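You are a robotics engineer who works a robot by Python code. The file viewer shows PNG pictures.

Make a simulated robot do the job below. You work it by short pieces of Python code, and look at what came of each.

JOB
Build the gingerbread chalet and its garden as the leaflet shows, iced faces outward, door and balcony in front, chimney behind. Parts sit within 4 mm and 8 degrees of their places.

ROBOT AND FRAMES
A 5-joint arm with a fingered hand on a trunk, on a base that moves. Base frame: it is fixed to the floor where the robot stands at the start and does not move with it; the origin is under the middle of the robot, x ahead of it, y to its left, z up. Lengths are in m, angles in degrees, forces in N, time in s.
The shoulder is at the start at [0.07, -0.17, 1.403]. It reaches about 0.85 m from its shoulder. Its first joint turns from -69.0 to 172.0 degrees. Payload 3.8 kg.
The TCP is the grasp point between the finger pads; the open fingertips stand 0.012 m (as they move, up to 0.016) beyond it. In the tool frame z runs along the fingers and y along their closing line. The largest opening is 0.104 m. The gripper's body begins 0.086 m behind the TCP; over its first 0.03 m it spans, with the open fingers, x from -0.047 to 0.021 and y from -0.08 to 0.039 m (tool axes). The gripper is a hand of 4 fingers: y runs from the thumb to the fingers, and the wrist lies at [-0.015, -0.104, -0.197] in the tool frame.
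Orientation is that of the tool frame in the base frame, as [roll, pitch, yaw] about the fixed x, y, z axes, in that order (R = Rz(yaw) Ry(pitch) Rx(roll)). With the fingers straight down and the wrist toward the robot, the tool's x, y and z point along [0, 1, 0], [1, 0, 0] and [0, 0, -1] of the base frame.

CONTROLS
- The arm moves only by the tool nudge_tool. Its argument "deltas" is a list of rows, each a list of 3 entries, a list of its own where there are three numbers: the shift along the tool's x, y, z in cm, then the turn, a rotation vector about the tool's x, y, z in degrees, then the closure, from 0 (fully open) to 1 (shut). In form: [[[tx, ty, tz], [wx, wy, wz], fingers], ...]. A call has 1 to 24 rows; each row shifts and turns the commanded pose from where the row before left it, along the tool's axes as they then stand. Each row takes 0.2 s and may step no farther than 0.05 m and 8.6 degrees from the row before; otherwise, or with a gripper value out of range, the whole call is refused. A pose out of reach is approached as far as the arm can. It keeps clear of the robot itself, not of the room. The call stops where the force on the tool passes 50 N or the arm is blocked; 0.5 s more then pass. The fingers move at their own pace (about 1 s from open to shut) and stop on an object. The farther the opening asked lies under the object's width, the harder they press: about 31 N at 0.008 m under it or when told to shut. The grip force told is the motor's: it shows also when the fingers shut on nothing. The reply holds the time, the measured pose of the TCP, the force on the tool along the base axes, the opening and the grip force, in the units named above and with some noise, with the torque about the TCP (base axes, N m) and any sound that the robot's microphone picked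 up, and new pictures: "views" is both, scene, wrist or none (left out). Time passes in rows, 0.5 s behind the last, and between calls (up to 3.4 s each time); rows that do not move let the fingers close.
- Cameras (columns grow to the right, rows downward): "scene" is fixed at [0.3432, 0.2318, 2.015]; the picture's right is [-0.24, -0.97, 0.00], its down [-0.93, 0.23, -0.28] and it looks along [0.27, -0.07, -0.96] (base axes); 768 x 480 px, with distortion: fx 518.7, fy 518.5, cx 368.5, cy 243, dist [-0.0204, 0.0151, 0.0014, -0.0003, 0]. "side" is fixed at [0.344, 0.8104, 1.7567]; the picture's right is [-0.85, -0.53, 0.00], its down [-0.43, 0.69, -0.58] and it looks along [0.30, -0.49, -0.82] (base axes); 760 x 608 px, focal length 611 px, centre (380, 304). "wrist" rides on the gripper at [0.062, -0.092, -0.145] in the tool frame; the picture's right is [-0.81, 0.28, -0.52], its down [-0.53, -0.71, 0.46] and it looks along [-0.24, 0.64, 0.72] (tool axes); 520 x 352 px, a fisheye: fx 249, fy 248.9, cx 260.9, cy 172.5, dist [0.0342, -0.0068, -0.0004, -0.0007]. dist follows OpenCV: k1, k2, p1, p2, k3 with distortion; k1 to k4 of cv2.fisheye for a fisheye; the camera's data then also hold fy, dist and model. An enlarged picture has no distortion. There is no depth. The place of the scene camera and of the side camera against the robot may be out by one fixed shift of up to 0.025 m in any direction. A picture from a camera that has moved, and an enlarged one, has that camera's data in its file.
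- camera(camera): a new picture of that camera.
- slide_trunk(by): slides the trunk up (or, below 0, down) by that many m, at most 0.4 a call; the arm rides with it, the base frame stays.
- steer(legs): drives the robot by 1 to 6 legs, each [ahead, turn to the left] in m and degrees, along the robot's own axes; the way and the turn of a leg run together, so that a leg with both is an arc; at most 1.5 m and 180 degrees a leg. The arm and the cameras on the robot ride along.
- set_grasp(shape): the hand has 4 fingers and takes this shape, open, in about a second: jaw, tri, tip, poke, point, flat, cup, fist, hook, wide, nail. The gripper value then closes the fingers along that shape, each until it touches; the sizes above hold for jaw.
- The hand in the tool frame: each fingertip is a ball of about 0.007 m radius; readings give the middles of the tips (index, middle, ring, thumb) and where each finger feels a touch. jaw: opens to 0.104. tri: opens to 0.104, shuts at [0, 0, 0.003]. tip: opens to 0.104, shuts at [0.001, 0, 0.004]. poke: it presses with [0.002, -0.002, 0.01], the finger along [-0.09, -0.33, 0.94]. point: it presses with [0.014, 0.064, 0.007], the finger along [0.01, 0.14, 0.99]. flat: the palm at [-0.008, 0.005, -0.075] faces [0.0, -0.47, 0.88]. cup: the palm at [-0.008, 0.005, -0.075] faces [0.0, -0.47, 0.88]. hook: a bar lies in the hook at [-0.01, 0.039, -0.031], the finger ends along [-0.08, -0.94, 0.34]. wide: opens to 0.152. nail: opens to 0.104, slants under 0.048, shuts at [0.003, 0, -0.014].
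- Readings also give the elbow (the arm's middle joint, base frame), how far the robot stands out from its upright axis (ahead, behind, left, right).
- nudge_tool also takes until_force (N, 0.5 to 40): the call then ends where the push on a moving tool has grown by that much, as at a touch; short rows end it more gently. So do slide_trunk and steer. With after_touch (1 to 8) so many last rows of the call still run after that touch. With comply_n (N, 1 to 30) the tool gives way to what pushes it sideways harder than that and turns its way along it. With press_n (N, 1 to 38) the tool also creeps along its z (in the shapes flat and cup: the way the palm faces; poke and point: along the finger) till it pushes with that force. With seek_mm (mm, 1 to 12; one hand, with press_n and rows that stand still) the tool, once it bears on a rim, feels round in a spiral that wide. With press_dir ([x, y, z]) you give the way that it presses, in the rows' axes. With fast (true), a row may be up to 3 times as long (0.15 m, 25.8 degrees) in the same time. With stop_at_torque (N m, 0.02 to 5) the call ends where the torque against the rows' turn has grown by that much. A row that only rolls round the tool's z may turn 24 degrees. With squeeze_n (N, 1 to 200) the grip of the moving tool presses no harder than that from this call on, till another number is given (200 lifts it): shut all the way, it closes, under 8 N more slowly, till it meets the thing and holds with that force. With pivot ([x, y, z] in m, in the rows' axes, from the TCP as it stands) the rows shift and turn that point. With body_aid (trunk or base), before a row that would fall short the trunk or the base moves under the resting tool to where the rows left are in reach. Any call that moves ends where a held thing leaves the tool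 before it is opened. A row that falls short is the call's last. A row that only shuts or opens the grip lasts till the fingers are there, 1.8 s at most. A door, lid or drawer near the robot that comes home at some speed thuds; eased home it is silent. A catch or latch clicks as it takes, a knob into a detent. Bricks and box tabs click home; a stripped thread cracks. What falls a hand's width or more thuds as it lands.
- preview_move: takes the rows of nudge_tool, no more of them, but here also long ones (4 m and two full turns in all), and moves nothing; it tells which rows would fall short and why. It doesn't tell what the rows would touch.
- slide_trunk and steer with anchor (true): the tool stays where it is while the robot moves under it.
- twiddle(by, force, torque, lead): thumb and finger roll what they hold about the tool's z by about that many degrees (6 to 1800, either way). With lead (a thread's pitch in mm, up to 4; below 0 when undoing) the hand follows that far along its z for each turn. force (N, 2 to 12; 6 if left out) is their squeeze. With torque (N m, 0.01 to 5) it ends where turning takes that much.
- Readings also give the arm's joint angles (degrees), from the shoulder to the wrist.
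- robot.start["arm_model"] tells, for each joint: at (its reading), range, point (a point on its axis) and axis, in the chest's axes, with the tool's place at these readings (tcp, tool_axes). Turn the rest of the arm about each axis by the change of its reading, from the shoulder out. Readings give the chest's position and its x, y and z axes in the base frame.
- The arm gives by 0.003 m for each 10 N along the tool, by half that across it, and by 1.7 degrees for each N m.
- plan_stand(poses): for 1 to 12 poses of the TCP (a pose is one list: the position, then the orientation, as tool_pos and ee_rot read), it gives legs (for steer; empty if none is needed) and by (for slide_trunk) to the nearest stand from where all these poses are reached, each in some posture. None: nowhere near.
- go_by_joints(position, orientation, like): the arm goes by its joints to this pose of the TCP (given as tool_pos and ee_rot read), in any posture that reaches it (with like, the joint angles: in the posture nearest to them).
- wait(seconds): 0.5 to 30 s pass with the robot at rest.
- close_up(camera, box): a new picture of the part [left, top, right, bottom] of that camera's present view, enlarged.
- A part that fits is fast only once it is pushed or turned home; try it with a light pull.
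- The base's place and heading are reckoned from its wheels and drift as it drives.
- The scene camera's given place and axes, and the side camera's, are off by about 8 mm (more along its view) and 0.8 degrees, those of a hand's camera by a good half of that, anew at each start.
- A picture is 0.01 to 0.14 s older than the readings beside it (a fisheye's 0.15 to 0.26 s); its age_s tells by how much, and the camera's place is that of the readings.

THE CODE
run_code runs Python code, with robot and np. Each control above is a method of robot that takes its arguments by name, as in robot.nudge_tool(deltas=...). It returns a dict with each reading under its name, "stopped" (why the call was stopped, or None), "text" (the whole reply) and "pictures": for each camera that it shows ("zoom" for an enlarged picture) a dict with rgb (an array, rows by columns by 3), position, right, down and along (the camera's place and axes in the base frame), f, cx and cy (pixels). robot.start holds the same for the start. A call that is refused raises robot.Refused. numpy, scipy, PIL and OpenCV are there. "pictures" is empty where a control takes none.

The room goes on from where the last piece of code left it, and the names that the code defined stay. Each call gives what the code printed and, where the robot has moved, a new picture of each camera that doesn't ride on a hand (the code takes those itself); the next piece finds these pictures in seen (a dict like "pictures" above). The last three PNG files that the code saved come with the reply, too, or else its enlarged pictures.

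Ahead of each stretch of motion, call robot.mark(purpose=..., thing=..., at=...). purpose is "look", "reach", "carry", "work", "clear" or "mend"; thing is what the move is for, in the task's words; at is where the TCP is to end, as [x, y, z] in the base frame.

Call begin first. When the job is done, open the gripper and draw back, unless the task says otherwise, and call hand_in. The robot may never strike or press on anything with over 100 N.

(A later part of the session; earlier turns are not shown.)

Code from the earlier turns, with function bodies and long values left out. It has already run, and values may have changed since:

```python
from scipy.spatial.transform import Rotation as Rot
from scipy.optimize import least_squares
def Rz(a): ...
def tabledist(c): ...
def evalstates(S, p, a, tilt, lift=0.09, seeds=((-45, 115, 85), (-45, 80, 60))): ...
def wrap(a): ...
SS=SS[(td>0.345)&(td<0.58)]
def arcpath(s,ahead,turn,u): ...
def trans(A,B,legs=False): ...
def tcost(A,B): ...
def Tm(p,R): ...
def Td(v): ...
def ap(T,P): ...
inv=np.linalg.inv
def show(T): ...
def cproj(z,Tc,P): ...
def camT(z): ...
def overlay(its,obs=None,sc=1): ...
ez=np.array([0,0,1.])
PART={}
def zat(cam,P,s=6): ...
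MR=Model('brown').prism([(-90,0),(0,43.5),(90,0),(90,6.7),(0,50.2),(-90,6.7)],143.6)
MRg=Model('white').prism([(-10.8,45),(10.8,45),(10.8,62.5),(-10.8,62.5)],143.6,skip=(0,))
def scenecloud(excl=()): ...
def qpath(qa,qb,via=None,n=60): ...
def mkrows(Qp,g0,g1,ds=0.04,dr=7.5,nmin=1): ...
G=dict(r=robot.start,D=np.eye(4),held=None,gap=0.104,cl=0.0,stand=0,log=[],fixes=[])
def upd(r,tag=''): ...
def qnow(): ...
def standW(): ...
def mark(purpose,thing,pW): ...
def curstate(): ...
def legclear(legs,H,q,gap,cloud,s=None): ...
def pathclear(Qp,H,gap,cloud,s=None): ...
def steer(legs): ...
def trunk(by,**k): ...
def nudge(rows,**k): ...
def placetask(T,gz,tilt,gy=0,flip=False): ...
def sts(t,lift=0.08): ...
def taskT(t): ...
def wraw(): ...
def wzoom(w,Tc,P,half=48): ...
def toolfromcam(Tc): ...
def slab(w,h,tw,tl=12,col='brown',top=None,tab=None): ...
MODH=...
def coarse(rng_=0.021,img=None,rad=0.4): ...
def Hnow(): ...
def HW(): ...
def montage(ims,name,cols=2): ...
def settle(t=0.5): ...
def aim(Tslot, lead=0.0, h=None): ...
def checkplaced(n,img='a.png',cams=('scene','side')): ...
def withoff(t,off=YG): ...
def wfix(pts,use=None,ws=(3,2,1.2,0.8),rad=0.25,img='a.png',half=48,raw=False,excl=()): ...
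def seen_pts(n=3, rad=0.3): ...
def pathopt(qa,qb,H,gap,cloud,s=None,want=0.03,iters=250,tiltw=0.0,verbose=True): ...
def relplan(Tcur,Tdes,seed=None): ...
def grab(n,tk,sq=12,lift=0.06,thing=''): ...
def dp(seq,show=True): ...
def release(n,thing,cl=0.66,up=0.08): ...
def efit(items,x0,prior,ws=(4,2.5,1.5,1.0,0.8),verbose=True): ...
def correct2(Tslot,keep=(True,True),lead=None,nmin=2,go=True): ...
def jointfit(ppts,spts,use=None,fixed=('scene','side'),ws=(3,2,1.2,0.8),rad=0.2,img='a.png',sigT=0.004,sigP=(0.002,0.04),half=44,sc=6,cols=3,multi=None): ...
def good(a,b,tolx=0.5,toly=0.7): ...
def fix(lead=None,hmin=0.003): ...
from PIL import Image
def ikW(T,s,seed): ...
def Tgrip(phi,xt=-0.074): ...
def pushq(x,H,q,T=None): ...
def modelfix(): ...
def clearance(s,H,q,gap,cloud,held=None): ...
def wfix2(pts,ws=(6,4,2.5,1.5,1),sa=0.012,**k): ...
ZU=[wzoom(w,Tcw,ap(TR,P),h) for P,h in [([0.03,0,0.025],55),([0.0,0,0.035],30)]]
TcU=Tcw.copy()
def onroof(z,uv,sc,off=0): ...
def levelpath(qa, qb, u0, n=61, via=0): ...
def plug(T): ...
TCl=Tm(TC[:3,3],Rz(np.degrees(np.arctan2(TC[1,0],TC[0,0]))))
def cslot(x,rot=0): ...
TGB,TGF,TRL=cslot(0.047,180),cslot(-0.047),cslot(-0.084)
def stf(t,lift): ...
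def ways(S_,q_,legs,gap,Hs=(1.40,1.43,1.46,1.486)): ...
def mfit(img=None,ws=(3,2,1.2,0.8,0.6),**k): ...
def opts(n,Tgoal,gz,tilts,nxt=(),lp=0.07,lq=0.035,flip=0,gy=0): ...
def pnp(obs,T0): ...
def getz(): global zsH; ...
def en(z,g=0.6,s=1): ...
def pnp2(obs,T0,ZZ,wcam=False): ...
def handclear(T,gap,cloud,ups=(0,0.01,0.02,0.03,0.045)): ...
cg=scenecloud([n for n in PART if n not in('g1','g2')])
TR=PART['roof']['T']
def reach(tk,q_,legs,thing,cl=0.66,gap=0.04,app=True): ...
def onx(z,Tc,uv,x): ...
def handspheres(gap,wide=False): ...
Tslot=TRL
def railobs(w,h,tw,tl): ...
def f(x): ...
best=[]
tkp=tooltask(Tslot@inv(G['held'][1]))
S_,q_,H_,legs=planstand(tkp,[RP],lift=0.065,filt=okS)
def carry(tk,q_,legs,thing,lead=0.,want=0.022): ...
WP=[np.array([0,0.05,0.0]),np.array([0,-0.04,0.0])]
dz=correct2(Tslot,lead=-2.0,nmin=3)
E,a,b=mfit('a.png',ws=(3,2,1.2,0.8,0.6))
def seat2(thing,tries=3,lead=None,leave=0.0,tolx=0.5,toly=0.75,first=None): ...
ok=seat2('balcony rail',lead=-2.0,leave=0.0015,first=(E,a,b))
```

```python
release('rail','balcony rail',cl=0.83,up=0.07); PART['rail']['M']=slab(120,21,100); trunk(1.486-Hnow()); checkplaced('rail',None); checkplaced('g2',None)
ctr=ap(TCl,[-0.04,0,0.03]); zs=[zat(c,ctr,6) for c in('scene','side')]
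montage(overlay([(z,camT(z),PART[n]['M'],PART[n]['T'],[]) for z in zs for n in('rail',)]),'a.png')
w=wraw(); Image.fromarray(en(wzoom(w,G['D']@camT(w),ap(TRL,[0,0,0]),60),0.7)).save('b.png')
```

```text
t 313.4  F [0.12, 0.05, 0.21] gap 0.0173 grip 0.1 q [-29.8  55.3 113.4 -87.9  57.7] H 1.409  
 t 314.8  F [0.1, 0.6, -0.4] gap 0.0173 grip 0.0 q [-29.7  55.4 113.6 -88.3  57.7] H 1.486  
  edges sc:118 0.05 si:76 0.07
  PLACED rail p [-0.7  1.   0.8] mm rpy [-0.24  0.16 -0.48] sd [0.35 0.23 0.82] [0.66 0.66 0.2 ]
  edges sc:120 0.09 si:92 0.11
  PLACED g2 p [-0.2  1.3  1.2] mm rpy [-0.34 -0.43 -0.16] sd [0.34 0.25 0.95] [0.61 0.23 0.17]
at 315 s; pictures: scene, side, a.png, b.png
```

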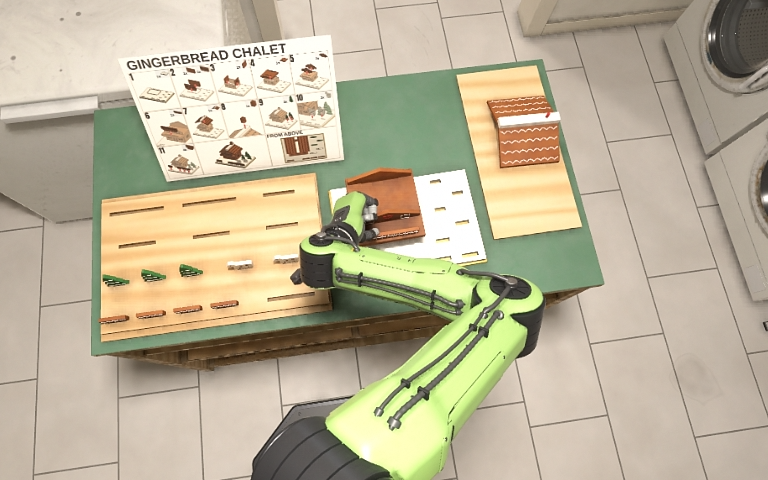

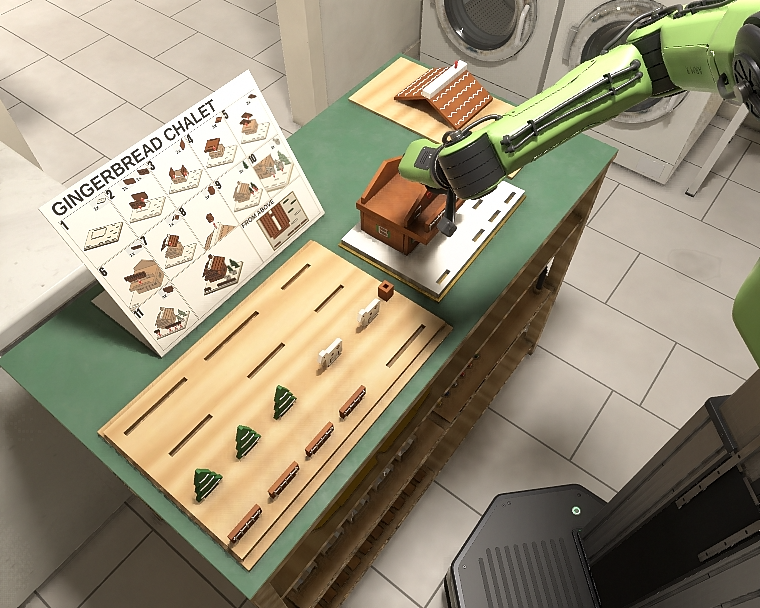

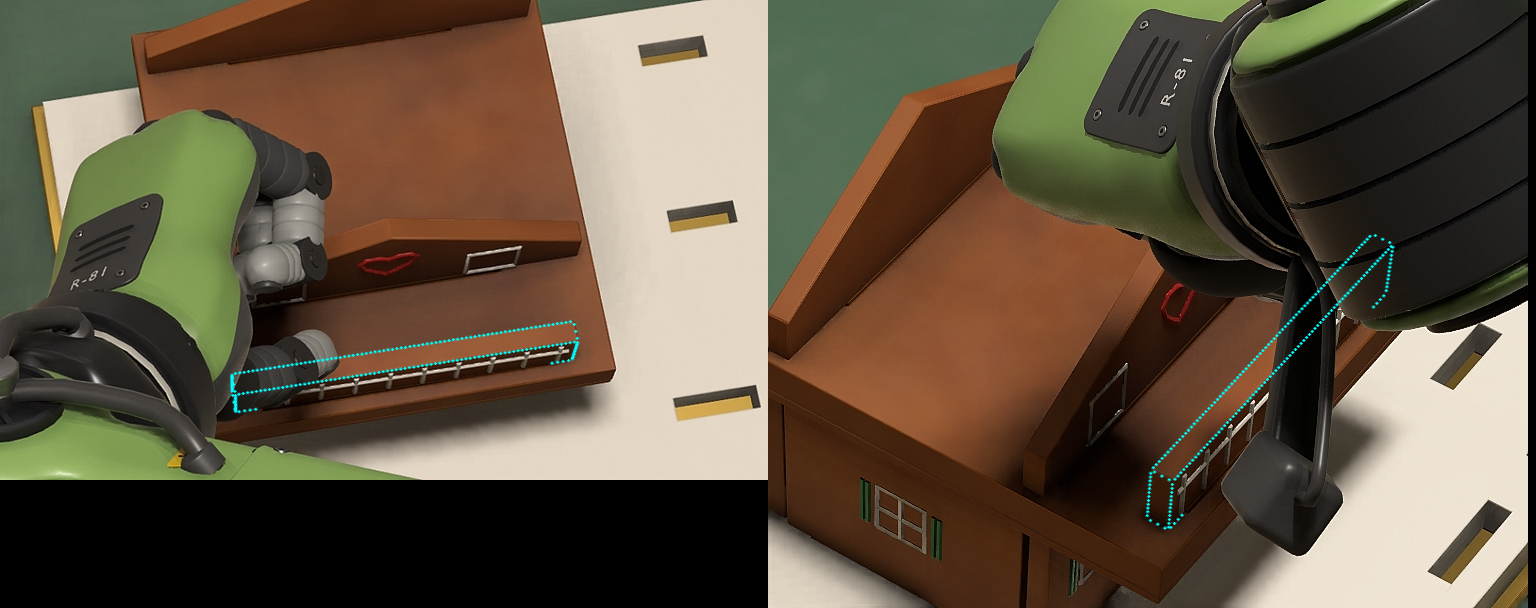

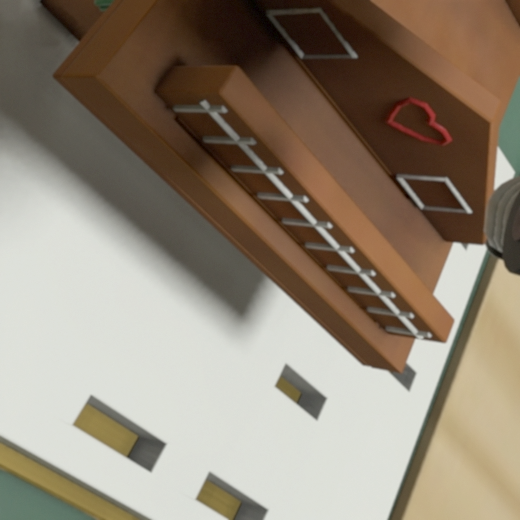

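```python
Tcr=inv(TR)@TcU
def pr(i,P): return cproj(ZU[i],Tcr,np.array([P])/1000)[0]*2
def f(x):
    xa,xb,y1,z1,y2,z2,y3,z3=x
    return np.r_[pr(0,(xa,y1,z1))-(385,295),pr(1,(-xb,y1,z1))-(357,188),pr(0,(-xb,y1,z1))-(504,436),pr(1,(xa,y2,z2))-(345,230),pr(1,(xb,y2,z2))-(357,243),pr(1,(xa,y3,z3))-(283,285),pr(1,(xb,y3,z3))-(297,302),(xa-xb-5)*1.0]
s=least_squares(f,[42,36,50,10,20,25,20,33]); print(s.x.round(1),s.fun.round(1))
p=PART['roof']; zs=[zat(c,ap(TR,[0,0,0.03]),4.5) for c in('scene','side')]
it=lambda x:[(z,camT(z),M,TR@Td(x),[(o,TR@Td(x))]) for z in zs for M,o in ((MR,MRg),(MRg,MR))]
x,ob,cov=efit(it,np.zeros(6),lambda x:x/[0.002,0.002,0.002,0.02,0.02,0.02],ws=(3,2,1.2,0.8)); print(x[:3]*1000,np.degrees(x[3:])); montage(overlay(it(x)),'a.png')
print([np.round(F*1000,1).tolist() for F in MRg.F][:2])
```

```text
[39.  34.7 48.  12.1 19.  26.3 19.  33. ] [-0.6  0.5  0.6  0.8 -0.4 -2.2 -0.7 -0.8  0.7  0.8 -0.2  1.5  0.2 -1.6 -0.7]
  edges sc:832 0.19 si:803 0.38
[ 0.1214  0.0994 -0.0464] [ 0.1171 -0.1058 -0.0092]
[[[-71.8, -10.8, 45.0], [-71.8, 10.8, 45.0], [-71.8, 10.8, 62.5], [-71.8, -10.8, 62.5]], [[71.8, -10.8, 45.0], [71.8, 10.8, 45.0], [71.8, 10.8, 62.5], [71.8, -10.8, 62.5]]]
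at 315 s; pictures: a.png
```

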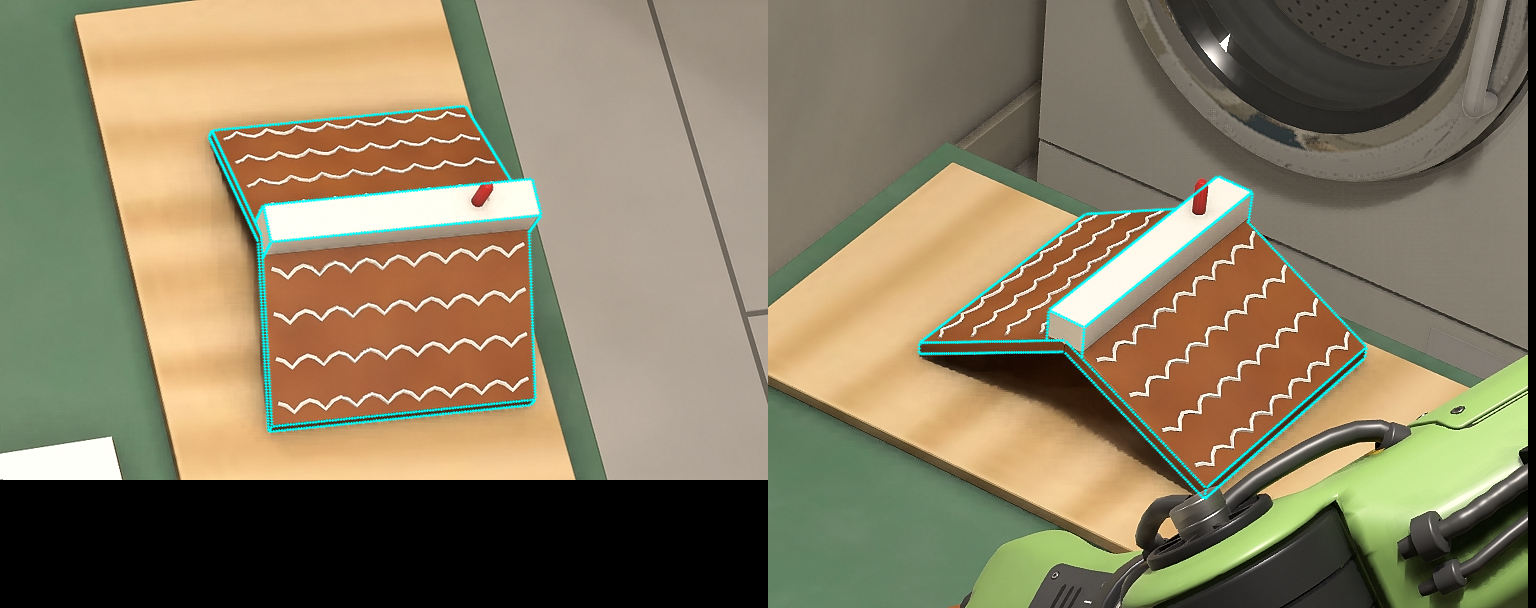

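```python
TRoof=TCl@Tm([0,0.0003,0.0212],np.eye(3)); Rm=Tm(np.zeros(3),Rz(90))
def rtask(T,tl,flip=0,gx=0.0): return withoff(placetask(T@Rm,0.059,tl,-gx,flip),0.0015)
CH=stf(dict(p=PART['chim']['T'][:3,3]+0.02*ez,a=-6.,tilt=0),0.07)
out=[]
for flip in (0,1):
    for tl in (-35,-22,-10,0,10,22,35):
        A=sts(rtask(TR,tl,flip),0.07); B=stf(rtask(TRoof,tl,flip),0.06)
        k=(A['q'][:,0]>-61)&(tabledist(A['S'][:,:2])>0.355)&(A['S'][:,1]>-0.9); A={n:(v[k] if n in 'S q H C G'.split() else v) for n,v in A.items()}
        if len(A['S']) and len(B['S']):
            t,i=dp([curstate(),A,B,CH],False); out.append((t,tl,flip,A,B)); print(flip,'tilt',tl,'total %.1f'%t,'C',A['C'][i[1]].round(1),B['C'][i[2]].round(1),A['S'][i[1]].round(2),A['q'][i[1]].round(0),A['H'][i[1]].round(2),B['S'][i[2]].round(2),B['q'][i[2]].round(0),B['H'][i[2]].round(2))
        else: print(flip,tl,len(A['S']),len(B['S']))
```

```text
0 tilt -35 total 25.5 C 3.6 1.3 [ 0.05 -0.07 56.  ] [ 18.  52.  25. -45.  34.] 1.41 [ 0.05 -0.07 60.  ] [-43. 102. 105. -24.  60.] 1.35
0 tilt -22 total 28.4 C 4.8 1.3 [ 0.08 -0.13 44.  ] [ 21.  42.  48. -56.  33.] 1.41 [ 0.08 -0.13 72.  ] [-49.  95.  94. -13.  70.] 1.42
0 tilt -10 total 36.2 C 8.6 2.1 [ 0.08 -0.38 56.  ] [ 25.  38.  55. -66.  48.] 1.39 [ 0.09 -0.26 84.  ] [-54.  99.  81.   2.  92.] 1.41
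0 tilt 0 total 28.0 C 5.5 1.6 [ 0.13  0.04 64.  ] [-60.  67.  37.  14. 129.] 1.39 [ 0.09 -0.05 64.  ] [-53. 100.  82.  21.  82.] 1.41
0 tilt 10 total 25.2 C 3.6 2.0 [ 0.09 -0.05 64.  ] [-56.  72.  41.  16. 137.] 1.37 [ 0.09 -0.05 68.  ] [-54.  96.  72.  37.  88.] 1.41
0 tilt 22 total 26.6 C 2.8 3.1 [ 0.04 -0.22 68.  ] [-52.  78.  50.   9. 151.] 1.34 [ 0.09 -0.05 80.  ] [-55.  83.  51.  60.  91.] 1.42
0 tilt 35 total 31.8 C 3.8 4.6 [ 0.03 -0.31 68.  ] [-41.  77.  53.   8. 152.] 1.32 [ 0.13  0.04 80.  ] [-58.  76.  43.  79.  92.] 1.41
1 -35 574 0
1 -22 573 0
1 -10 455 0
1 0 259 0
1 tilt 10 total 95.5 C 14.5 31.9 [ 0.35 -0.71 88.  ] [-61. 127.  54.  85.  56.] 1.17 [ 0.04  0.35 32.  ] [  22.   42.   70. -101.  110.] 1.42
1 tilt 22 total 64.7 C 10.0 7.8 [ 0.44 -0.72 92.  ] [-61. 129.  66.  81.  68.] 1.19 [ 0.12  0.31 32.  ] [  -0.   42.  101. -108.  131.] 1.42
1 tilt 35 total 55.4 C 4.6 4.4 [  0.61  -0.77 112.  ] [-60. 119.  77.  72.  85.] 1.22 [ 0.15  0.28 40.  ] [ -19.   49.  114. -107.  158.] 1.42
at 315 s; pictures: none, as the robot has not moved
```

```python
def both(tA,tB,lA=0.07,lB=0.06,nxt=None,S=None,show=True):
    s=standW()
    if S is None:
        a_,t_=np.meshgrid(np.arange(-0.9,0.9,0.015),np.arange(-110,111,2.5)); a_=a_.ravel(); t_=t_.ravel(); a_[np.abs(a_)<0.005]=0
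        S=np.vstack([SS,arcpath(s[None],a_,t_,1.),s[None]]); td=tabledist(S[:,:2]); S=S[(td>0.355)&(td<0.6)&(S[:,0]<0.3)&(S[:,0]>-0.1)]
    sd=((-45,115,85),(-45,80,60),(-15,50,80))
    qa,Ha,Ca,Ga=evalstates(S,tA['p'],tA['a'],tA['tilt'],lA,sd); k=np.isfinite(Ca)&(qa[:,0]>-61); S,qa,Ha,Ca,Ga=S[k],qa[k],Ha[k],Ca[k],Ga[k]
    if not len(S): return None
    qb,Hb,Cb,Gb=evalstates(S,tB['p'],tB['a'],tB['tilt'],lB,sd); k=np.isfinite(Cb)&(qb[:,0]>-61); S,qa,Ha,Ca,Ga,qb,Hb,Cb,Gb=[v[k] for v in (S,qa,Ha,Ca,Ga,qb,Hb,Cb,Gb)]
    if not len(S): return None
    c=Ca+Cb+np.abs(qa-qb).max(1)/40+np.abs((Ha-tA['p'][2])-(Hb-tB['p'][2]))*6; k=np.argsort(c)[:1500]; S,qa,Ha,Ca,qb,Hb,Cb,c=[v[k] for v in (S,qa,Ha,Ca,qb,Hb,Cb,c)]
    c=c+tcost(curstate(),dict(S=S,q=qa,H=Ha,p=tA['p']))[0]
    if nxt is not None: c=c+(tcost(dict(S=S,q=qb,H=Hb,p=tB['p']),nxt)+nxt['C'][None]).min(1)
    i=c.argmin(); o=dict(c=c[i],S=S[i],qa=qa[i],Ha=Ha[i],qb=qb[i],Hb=Hb[i],legs=trans(s[None],S[i][None],True))
    if show: print('  both %.1f'%c[i],S[i].round(3),qa[i].round(0),Ha[i].round(3),Ca[i].round(1),qb[i].round(0),Hb[i].round(3),Cb[i].round(1),o['legs'])
    return o
BO={tl:both(rtask(TR,tl),rtask(TRoof,tl),nxt=CH) for tl in (-35,-30,4,8,12,16)}
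G['r']['shape']='tri'; cr=scenecloud([n for n in PART if n!='roof'])
for tl in (-35,8): print(tl,handclear(taskT(rtask(TR,tl)),0.04,cr))
G['r']['shape']='tip'
```

```text
both 26.1 [ 0.086 -0.045 48.   ] [ 10.  50.  47. -56.  35.] 1.402 2.7 [-41. 124. 116. -25.  74.] 1.274 1.5 [[0.0, 46.92], [-0.418, 0.0], [0.0, -37.85]]
  both 28.0 [ 0.047 -0.131 56.   ] [ 21.  50.  28. -48.  35.] 1.412 3.8 [-46. 128. 100. -14.  87.] 1.279 1.4 [[0.0, 43.2], [-0.508, 0.0], [0.0, -26.12]]
  both 27.6 [ 0.113 -0.078 68.   ] [-60.  69.  52.   1. 137.] 1.413 4.7 [-53.  97.  83.  20.  85.] 1.425 2.2 [[0.0, 50.62], [-0.45, 0.0], [0.0, -21.54]]
  both 25.1 [ 0.086 -0.045 68.   ] [-56.  68.  36.  17. 136.] 1.378 4.1 [-54.  96.  73.  34.  86.] 1.415 1.9 [[0.0, 64.77], [-0.4249, -35.7]]
  both 26.4 [ 0.086 -0.045 68.   ] [-52.  66.  31.  23. 134.] 1.377 4.7 [-54.  96.  70.  40.  89.] 1.401 2.2 [[0.0, 64.77], [-0.4249, -35.7]]
  both 28.2 [ 0.086 -0.045 64.   ] [-49.  68.  33.  24. 134.] 1.369 4.6 [-52. 103.  70.  46.  95.] 1.357 3.1 [[0.0, 68.77], [-0.4283, -43.7]]
-35 (np.float64(7.2), np.int64(0), np.str_('roof'))
8 (np.float64(7.3), np.int64(29), np.str_('roof'))
at 315 s; pictures: none, as the robot has not moved
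```

```python
o=BO[8]; tk=rtask(TR,8); S_,q_,legs=o['S'],o['qa'],o['legs']; cloud=scenecloud()
mark('reach','roof',tk['p']); upd(robot.set_grasp(shape='tri')); G['cl']=0
ways(S_,q_,legs,0.104,Hs=(1.486,))
for lg in ([[-0.4249,-35.7]],): pass
s=standW()
def alt(s,S):
    d=S[:2]-s[:2]; L=np.hypot(*d); ch=np.degrees(np.arctan2(d[1],d[0]))+180; ch=s[2]+wrap(ch-s[2]); o=[]
    for h1,h2 in [(ch,ch),(s[2],2*ch-s[2]),(2*ch-S[2],S[2])]:
        t=h2-h1; o.append([[round(float(a),4),round(float(b),2)] for a,b in [(0,h1-s[2]),(-L/np.sinc(np.radians(t)/2/np.pi),t),(0,S[2]-h2)] if abs(a)>0.004 or abs(b)>2])
    return o
for lg in alt(s,S_): print(lg,legclear(lg,HW(),qnow(),0.104,cloud))
```

```text
1.486 drive first (np.float64(0.05), 'hand-g2', 0.364) (np.float64(0.028), 'hand-g1') | arm first (np.float64(-0.006), 'hand-rail') (np.float64(-0.007), 'hand-leaflet', 0.364)
[[0.0, 46.94], [-0.4182, 0.0], [0.0, -17.86]] (np.float64(0.039), 'hand-g2', 0.39)
[[-0.4689, 93.88], [0.0, -64.8]] (np.float64(0.039), 'hand-g2', 0.39)
[[0.0, 64.8], [-0.4251, -35.73]] (np.float64(0.05), 'hand-g2', 0.364)
at 316 s; pictures: scene, side
```

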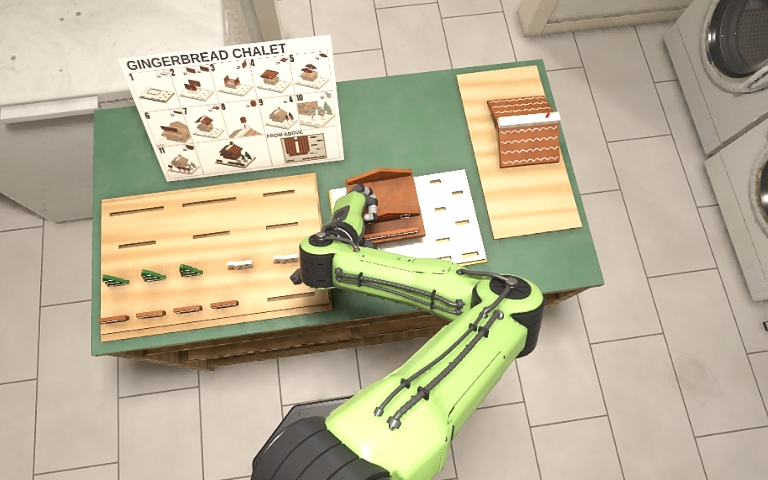

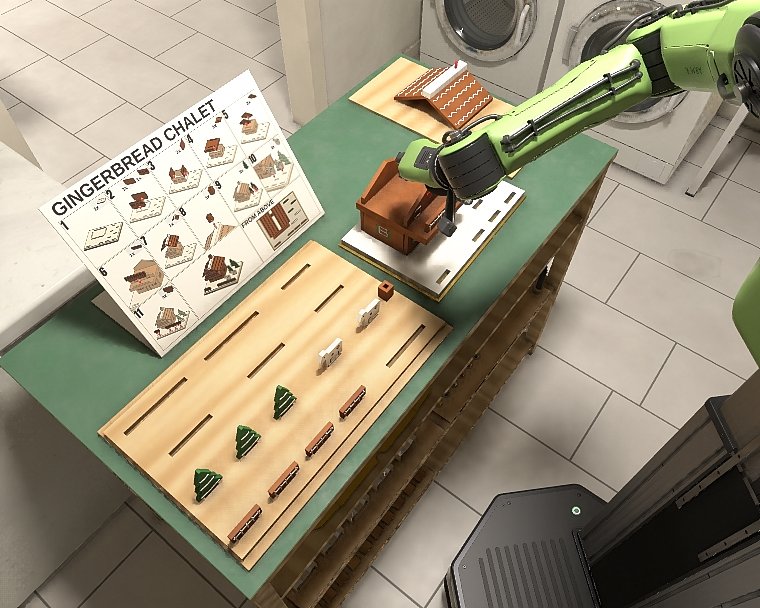

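```python
reach(tk,q_,legs,'roof',cl=0.58,gap=0.07,app=False)
wfix([ap(TR,[0,0,0.055]),ap(TR,[-0.06,0,0.05]),ap(TR,[-0.06,-0.07,0.015]),ap(TR,[0.06,-0.07,0.015])],img='a.png',rad=0.2)
E=inv(Tm(tk['p'],Rz(tk['a'])))@G['Tt']; print(E[:3,3]*1000,relplan(G['Tt'],taskT(tk)))
```

```text
t 321.6  F [0.3, -0.1, 0.3] gap 0.1031 grip 0.1 q [-29.9  55.6 113.7 -88.2  57.9] H 1.486  
 stand [ 0.0827 -0.0454 67.0382]
  coarse -0.3 2.7 0.3 score 21.6 next 15.9 n 958
  wfix n 1293 med 0.16 x [-0.9  0.6  1.5] [-0.13  0.06  0.07] sd [0.07 0.1  0.08]
  path via [0. 0. 0. 0. 0. 0. 0. 0. 0. 0.] pen 0.000 (np.float64(0.041), 'hand-g1')
 t 324.3  F [0.8, 0.1, 0.6] gap 0.0435 grip 0.2 q [-57.4  69.7  36.5  17.4 137.7] H 1.486  
 t 324.8  F [0.17, 0.24, -0.09] gap 0.0435 grip 0.1 q [-57.4  69.6  36.7  17.2 137.6] H 1.486  
  wfix n 205 med 0.04 x [-0.6 -3.4 -1. ] [-0.03  0.08  0.1 ] sd [0.24 0.38 0.34]
  off [  1.1  -1.6 117.5]
  wfix n 653 med 0.04 x [-0.  -0.  -0.4] [-0.17  0.02 -0.03] sd [0.12 0.27 0.14]
[  1.0766  -1.6717 117.0793] (array([-57.2126,  69.4814,  37.1424,  16.7839, 137.419 ]), np.float64(-0.11489151881751503))
at 325 s; pictures: scene, side, z.png, a.png
```

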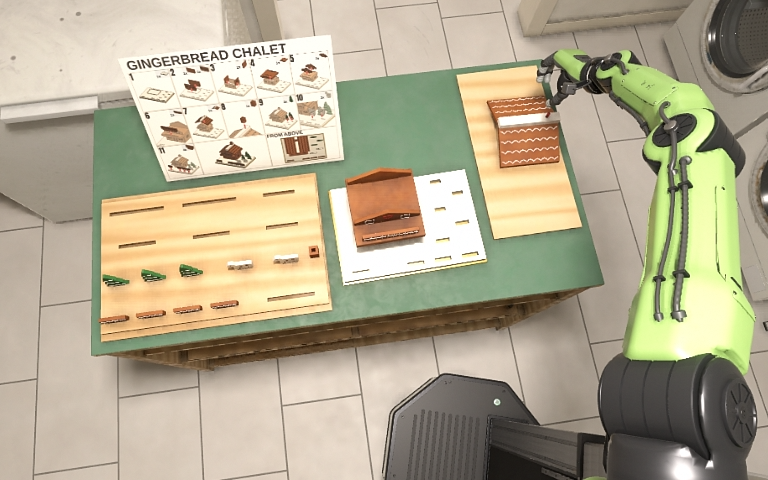

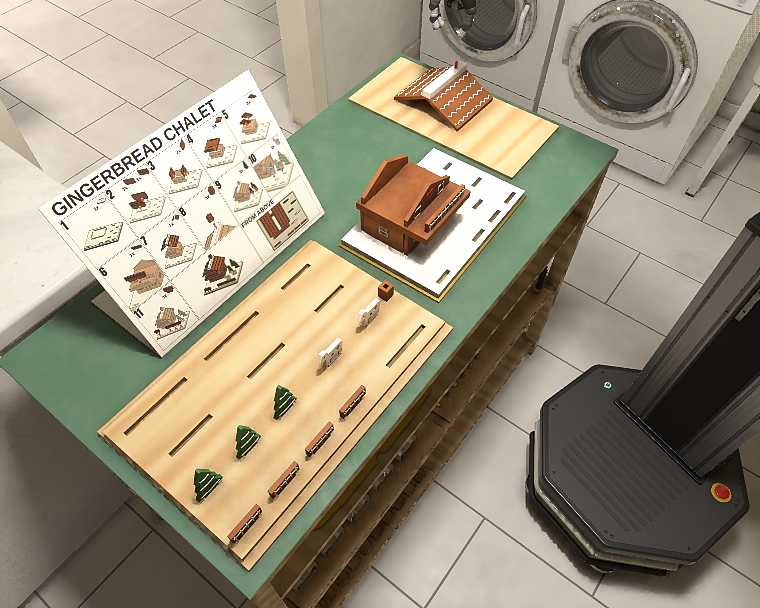

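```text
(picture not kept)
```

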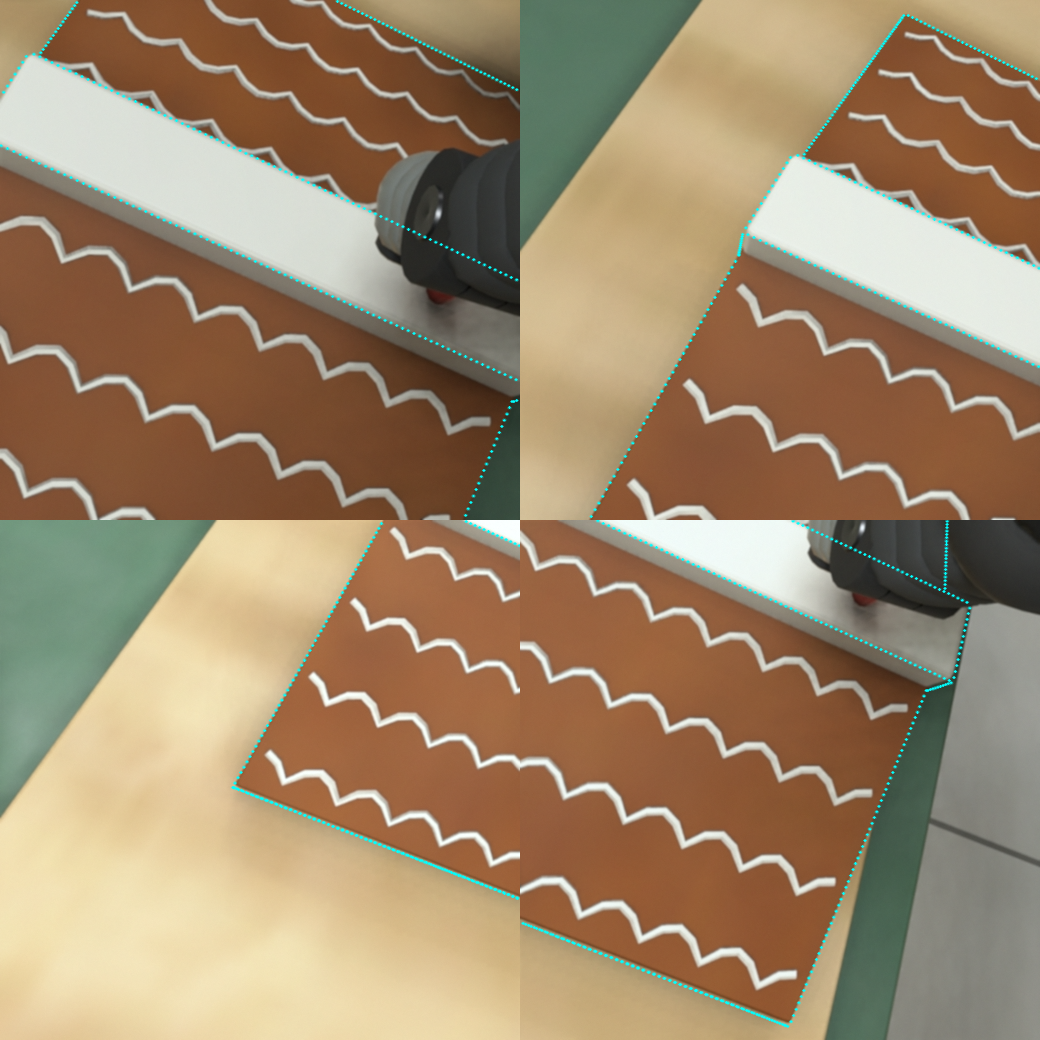

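```python
ok=grab('roof',tk,sq=20,lift=0,thing='roof'); print(ok,G['r']['touch']); assert ok
G['Tg0']=G['held'][1].copy(); Tslot=TRoof
mark('carry','roof',(Tslot@inv(G['held'][1]))[:3,3]); trunk(1.486-Hnow()); settle()
WP=[np.array([-0.05,0,0.055]),np.array([-0.06,-0.07,0.015]),np.array([0.05,-0.07,0.015])]
jointfit(WP,[],ws=(5,3,2,1.2,0.8),img='a.png',rad=0.45,sc=4.5,multi=False); print(G['inl'],show(inv(G['Tg0'])@G['held'][1]))
q1,dz=relplan(G['Tt'],Tslot@inv(G['held'][1]),o['qb']); print(q1,dz); cloud=scenecloud(); print(pathclear(qpath(qnow(),q1),HW(),0.022,cloud))
```

```text
t 332.6  F [-0.5, 0.6, -0.3] gap 0.0435 grip 0.0 q [-57.4  69.7  36.6  17.3 137.6] H 1.369  
 t 334.1  F [0.06, -0.15, 0.29] gap 0.0186 grip 20.3 q [-57.4  69.6  36.6  17.3 137.5] H 1.369 [8.8, 10.5, None, -12.4] 
  tips [[0.0084, 0.0134, 0.0037], [-0.0096, 0.0141, 0.0039], [-0.0254, -0.0061, -0.0562], [-0.0001, -0.0184, 0.0031]]
True [[0.0075, 0.0088, 0.0048], [-0.0111, 0.0105, 0.0086], None, [-0.0002, -0.0124, 0.0039]]
 t 336.1  F [0.2, -0.2, -1.3] gap 0.0154 grip 20.0 q [-57.4  69.6  36.8  17.1 137.5] H 1.486 [9.0, 8.6, None, -13.3] 
 t 336.6  F [-0.17, -0.02, -2.35] gap 0.0154 grip 19.8 q [-57.4  69.6  36.8  17.2 137.6] H 1.486 [9.6, 9.0, None, -13.3] 
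  edges wrH:118 0.10 scH:507 0.30 siH:469 0.35 wr:22 0.15 sc:44 0.67 si:73 0.51
  inl 0.30 dtool [ 1.8 -0.4  0.1] dgrip [-0.4 -0.  -1.6] [-2.4  0.1 -0.3] sd [0.1  0.11 0.13] [0.05 0.06 0.05]
  in tool p [-6.4 -2.4 60.3] mm rpy [ 177.85    7.92 -179.75]
0.2999218444704963 p [-0.4 -0.  -1.6] mm rpy [-2.38  0.05 -0.3 ]
[-52.0735  94.6603  72.7847  35.3175  84.4685] -0.0754110113722759
(np.float64(0.009), 'part-g1')
at 337 s; pictures: scene, side, a.png
```

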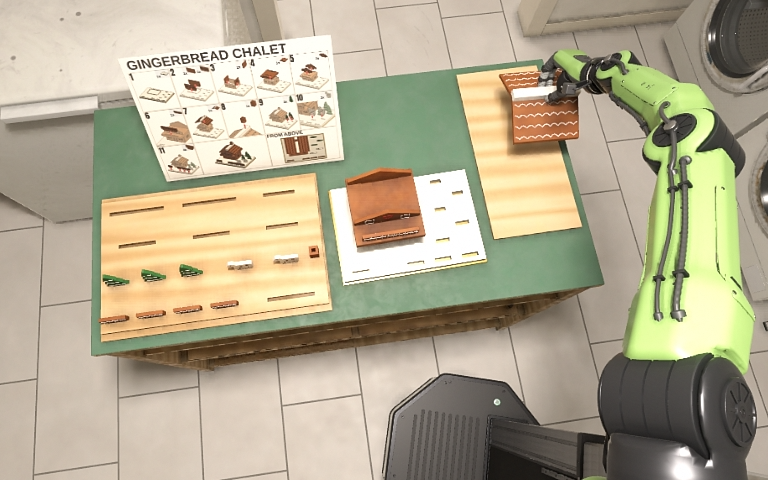

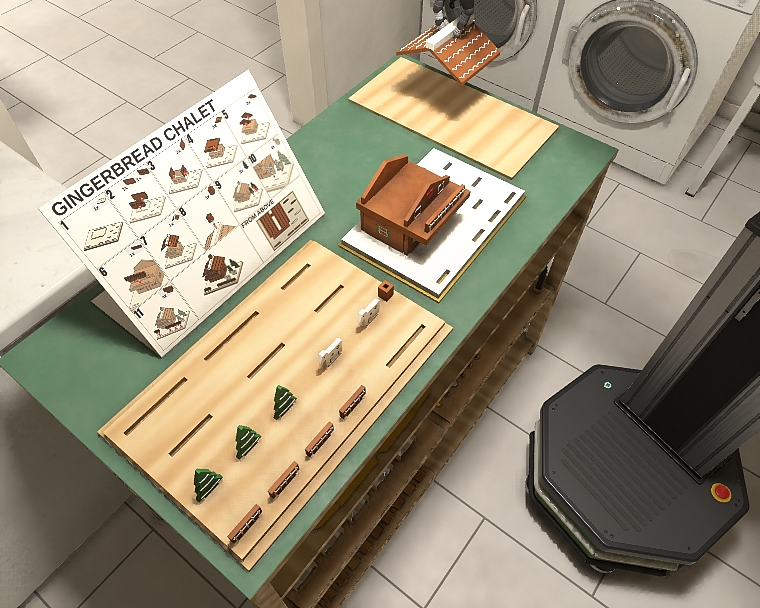

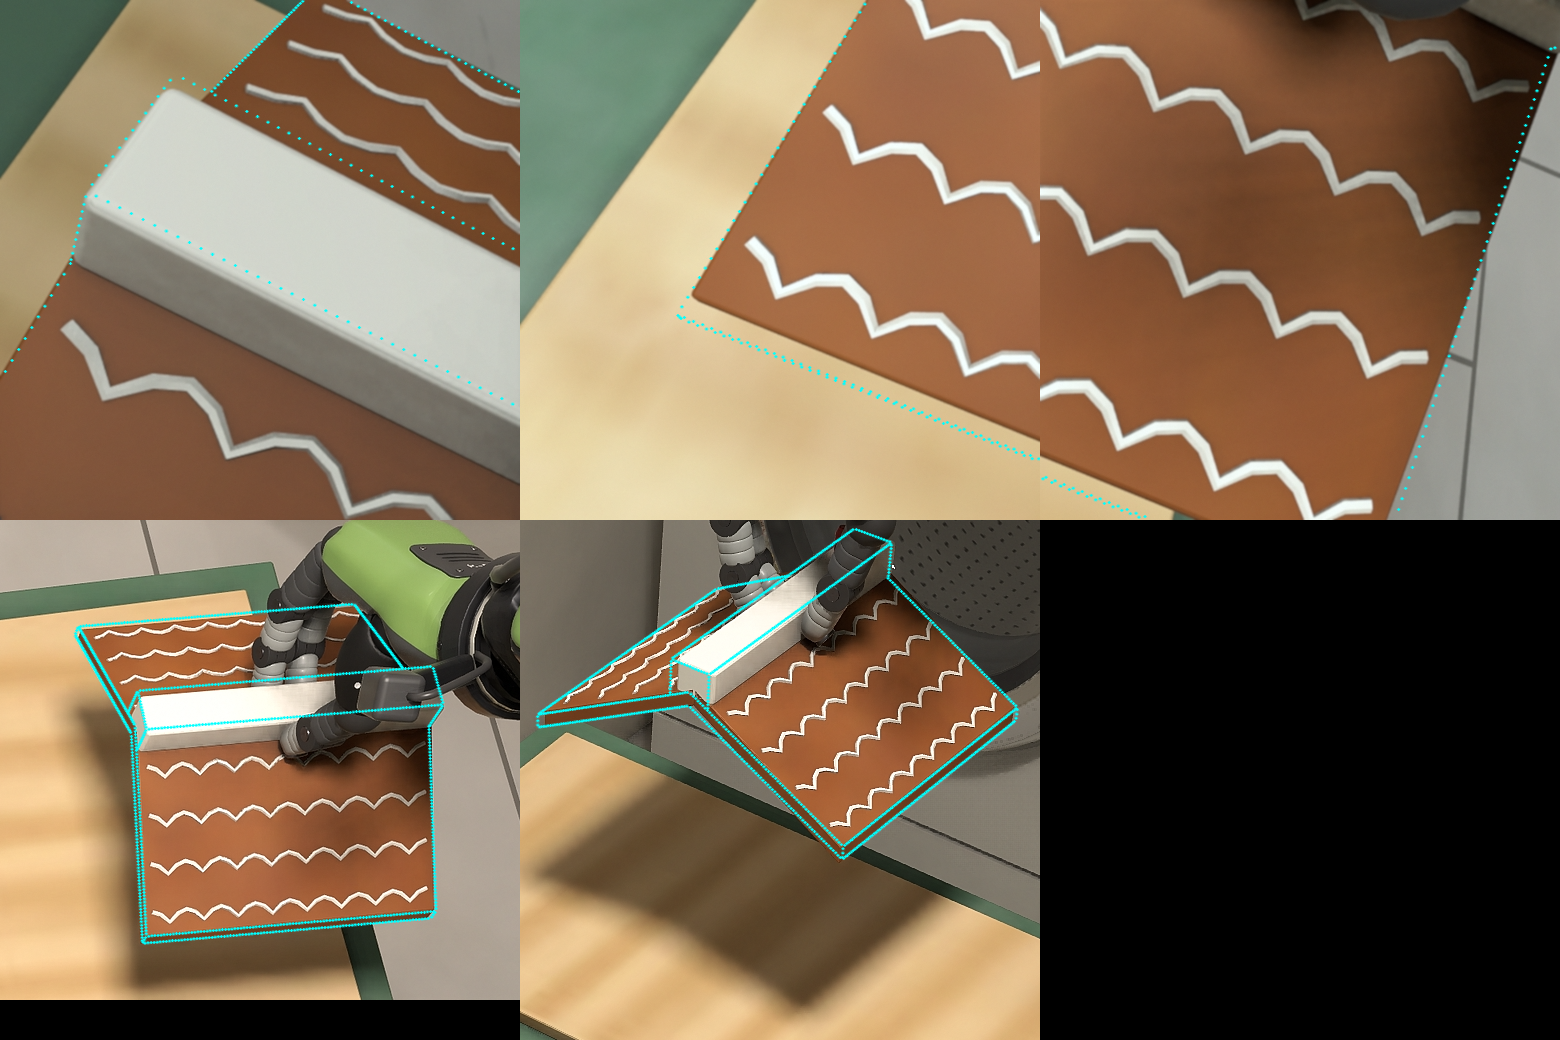

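```python
w=wraw(); Tcw=G['D']@camT(w); Tt=toolfromcam(Tcw); Tp=Tt@G['held'][1]
zw=[wzoom(w,Tcw,ap(Tp,P),55) for P in ([-0.05,0,0.055],[-0.06,-0.07,0.015],[0.05,-0.06,0.015],[-0.06,0.06,0.02])]
Pv=Tm([0,0,0.055],np.eye(3))
it=lambda x:[(z,Tcw,M,Tp@Pv@Td(x)@inv(Pv),[(o_,Tp@Pv@Td(x)@inv(Pv))]) for z in zw for M,o_ in ((MR,MRg),(MRg,MR))]
G['mask']=Tt; x,ob,cov=efit(it,np.zeros(6),lambda x:x/[0.002,0.002,0.002,0.05,0.05,0.05],ws=(7,5,3,2,1.2,0.8)); G['mask']=None; montage(overlay(it(x)),'a.png')
G['Tt']=Tt; G['held']=(MR,inv(Tt)@Tp@Pv@Td(x)@inv(Pv)); print(show(inv(G['Tg0'])@G['held'][1]))
q1,dz=relplan(G['Tt'],Tslot@inv(G['held'][1]),o['qb']); print(q1,dz); Qp=pathopt(qnow(),q1,HW(),0.022,cloud,want=0.03,iters=300)
```

```text
edges wrH:256 0.13 wr:212 0.04
p [-0.4 -1.6 -1.5] mm rpy [-1.56  0.26 -0.42]
[-52.6483  95.7518  73.0896  34.7728  85.2517] -0.076436181173265
  path via [ 5.  1.  4.  5. -3.  1.  1.  2.  1. -2.] pen 0.000 (np.float64(0.033), 'part-g1')
at 337 s; pictures: a.png
```

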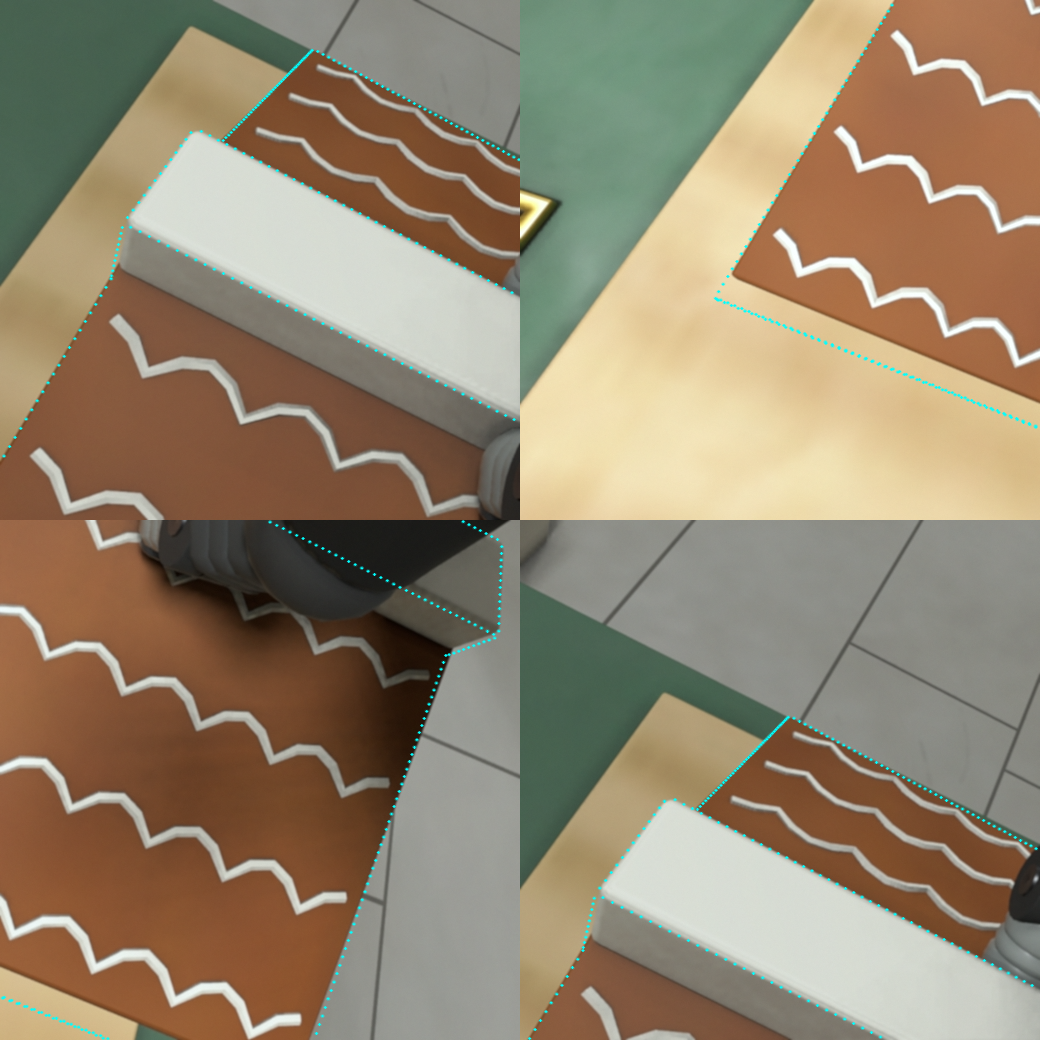

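```python
Tp=Tt@G['held'][1]
ZZ=[(z,camT(z)) for z in (zat('scene',ap(Tp,[-0.04,0,0.03]),4.5),zat('side',ap(Tp,[-0.06,0,0.03]),6))]
Image.fromarray(en(ZZ[0][0],0.8,2)).save('a.png'); Image.fromarray(en(ZZ[1][0],0.7,2)).save('b.png'); print(G['r']['fingertips'])
```

```text
[[0.0085, 0.0135, 0.0039], [-0.009, 0.0123, 0.0038], [-0.0248, -0.0042, -0.0653], [0.0001, -0.0167, 0.0036]]
at 337 s; pictures: a.png, b.png
```

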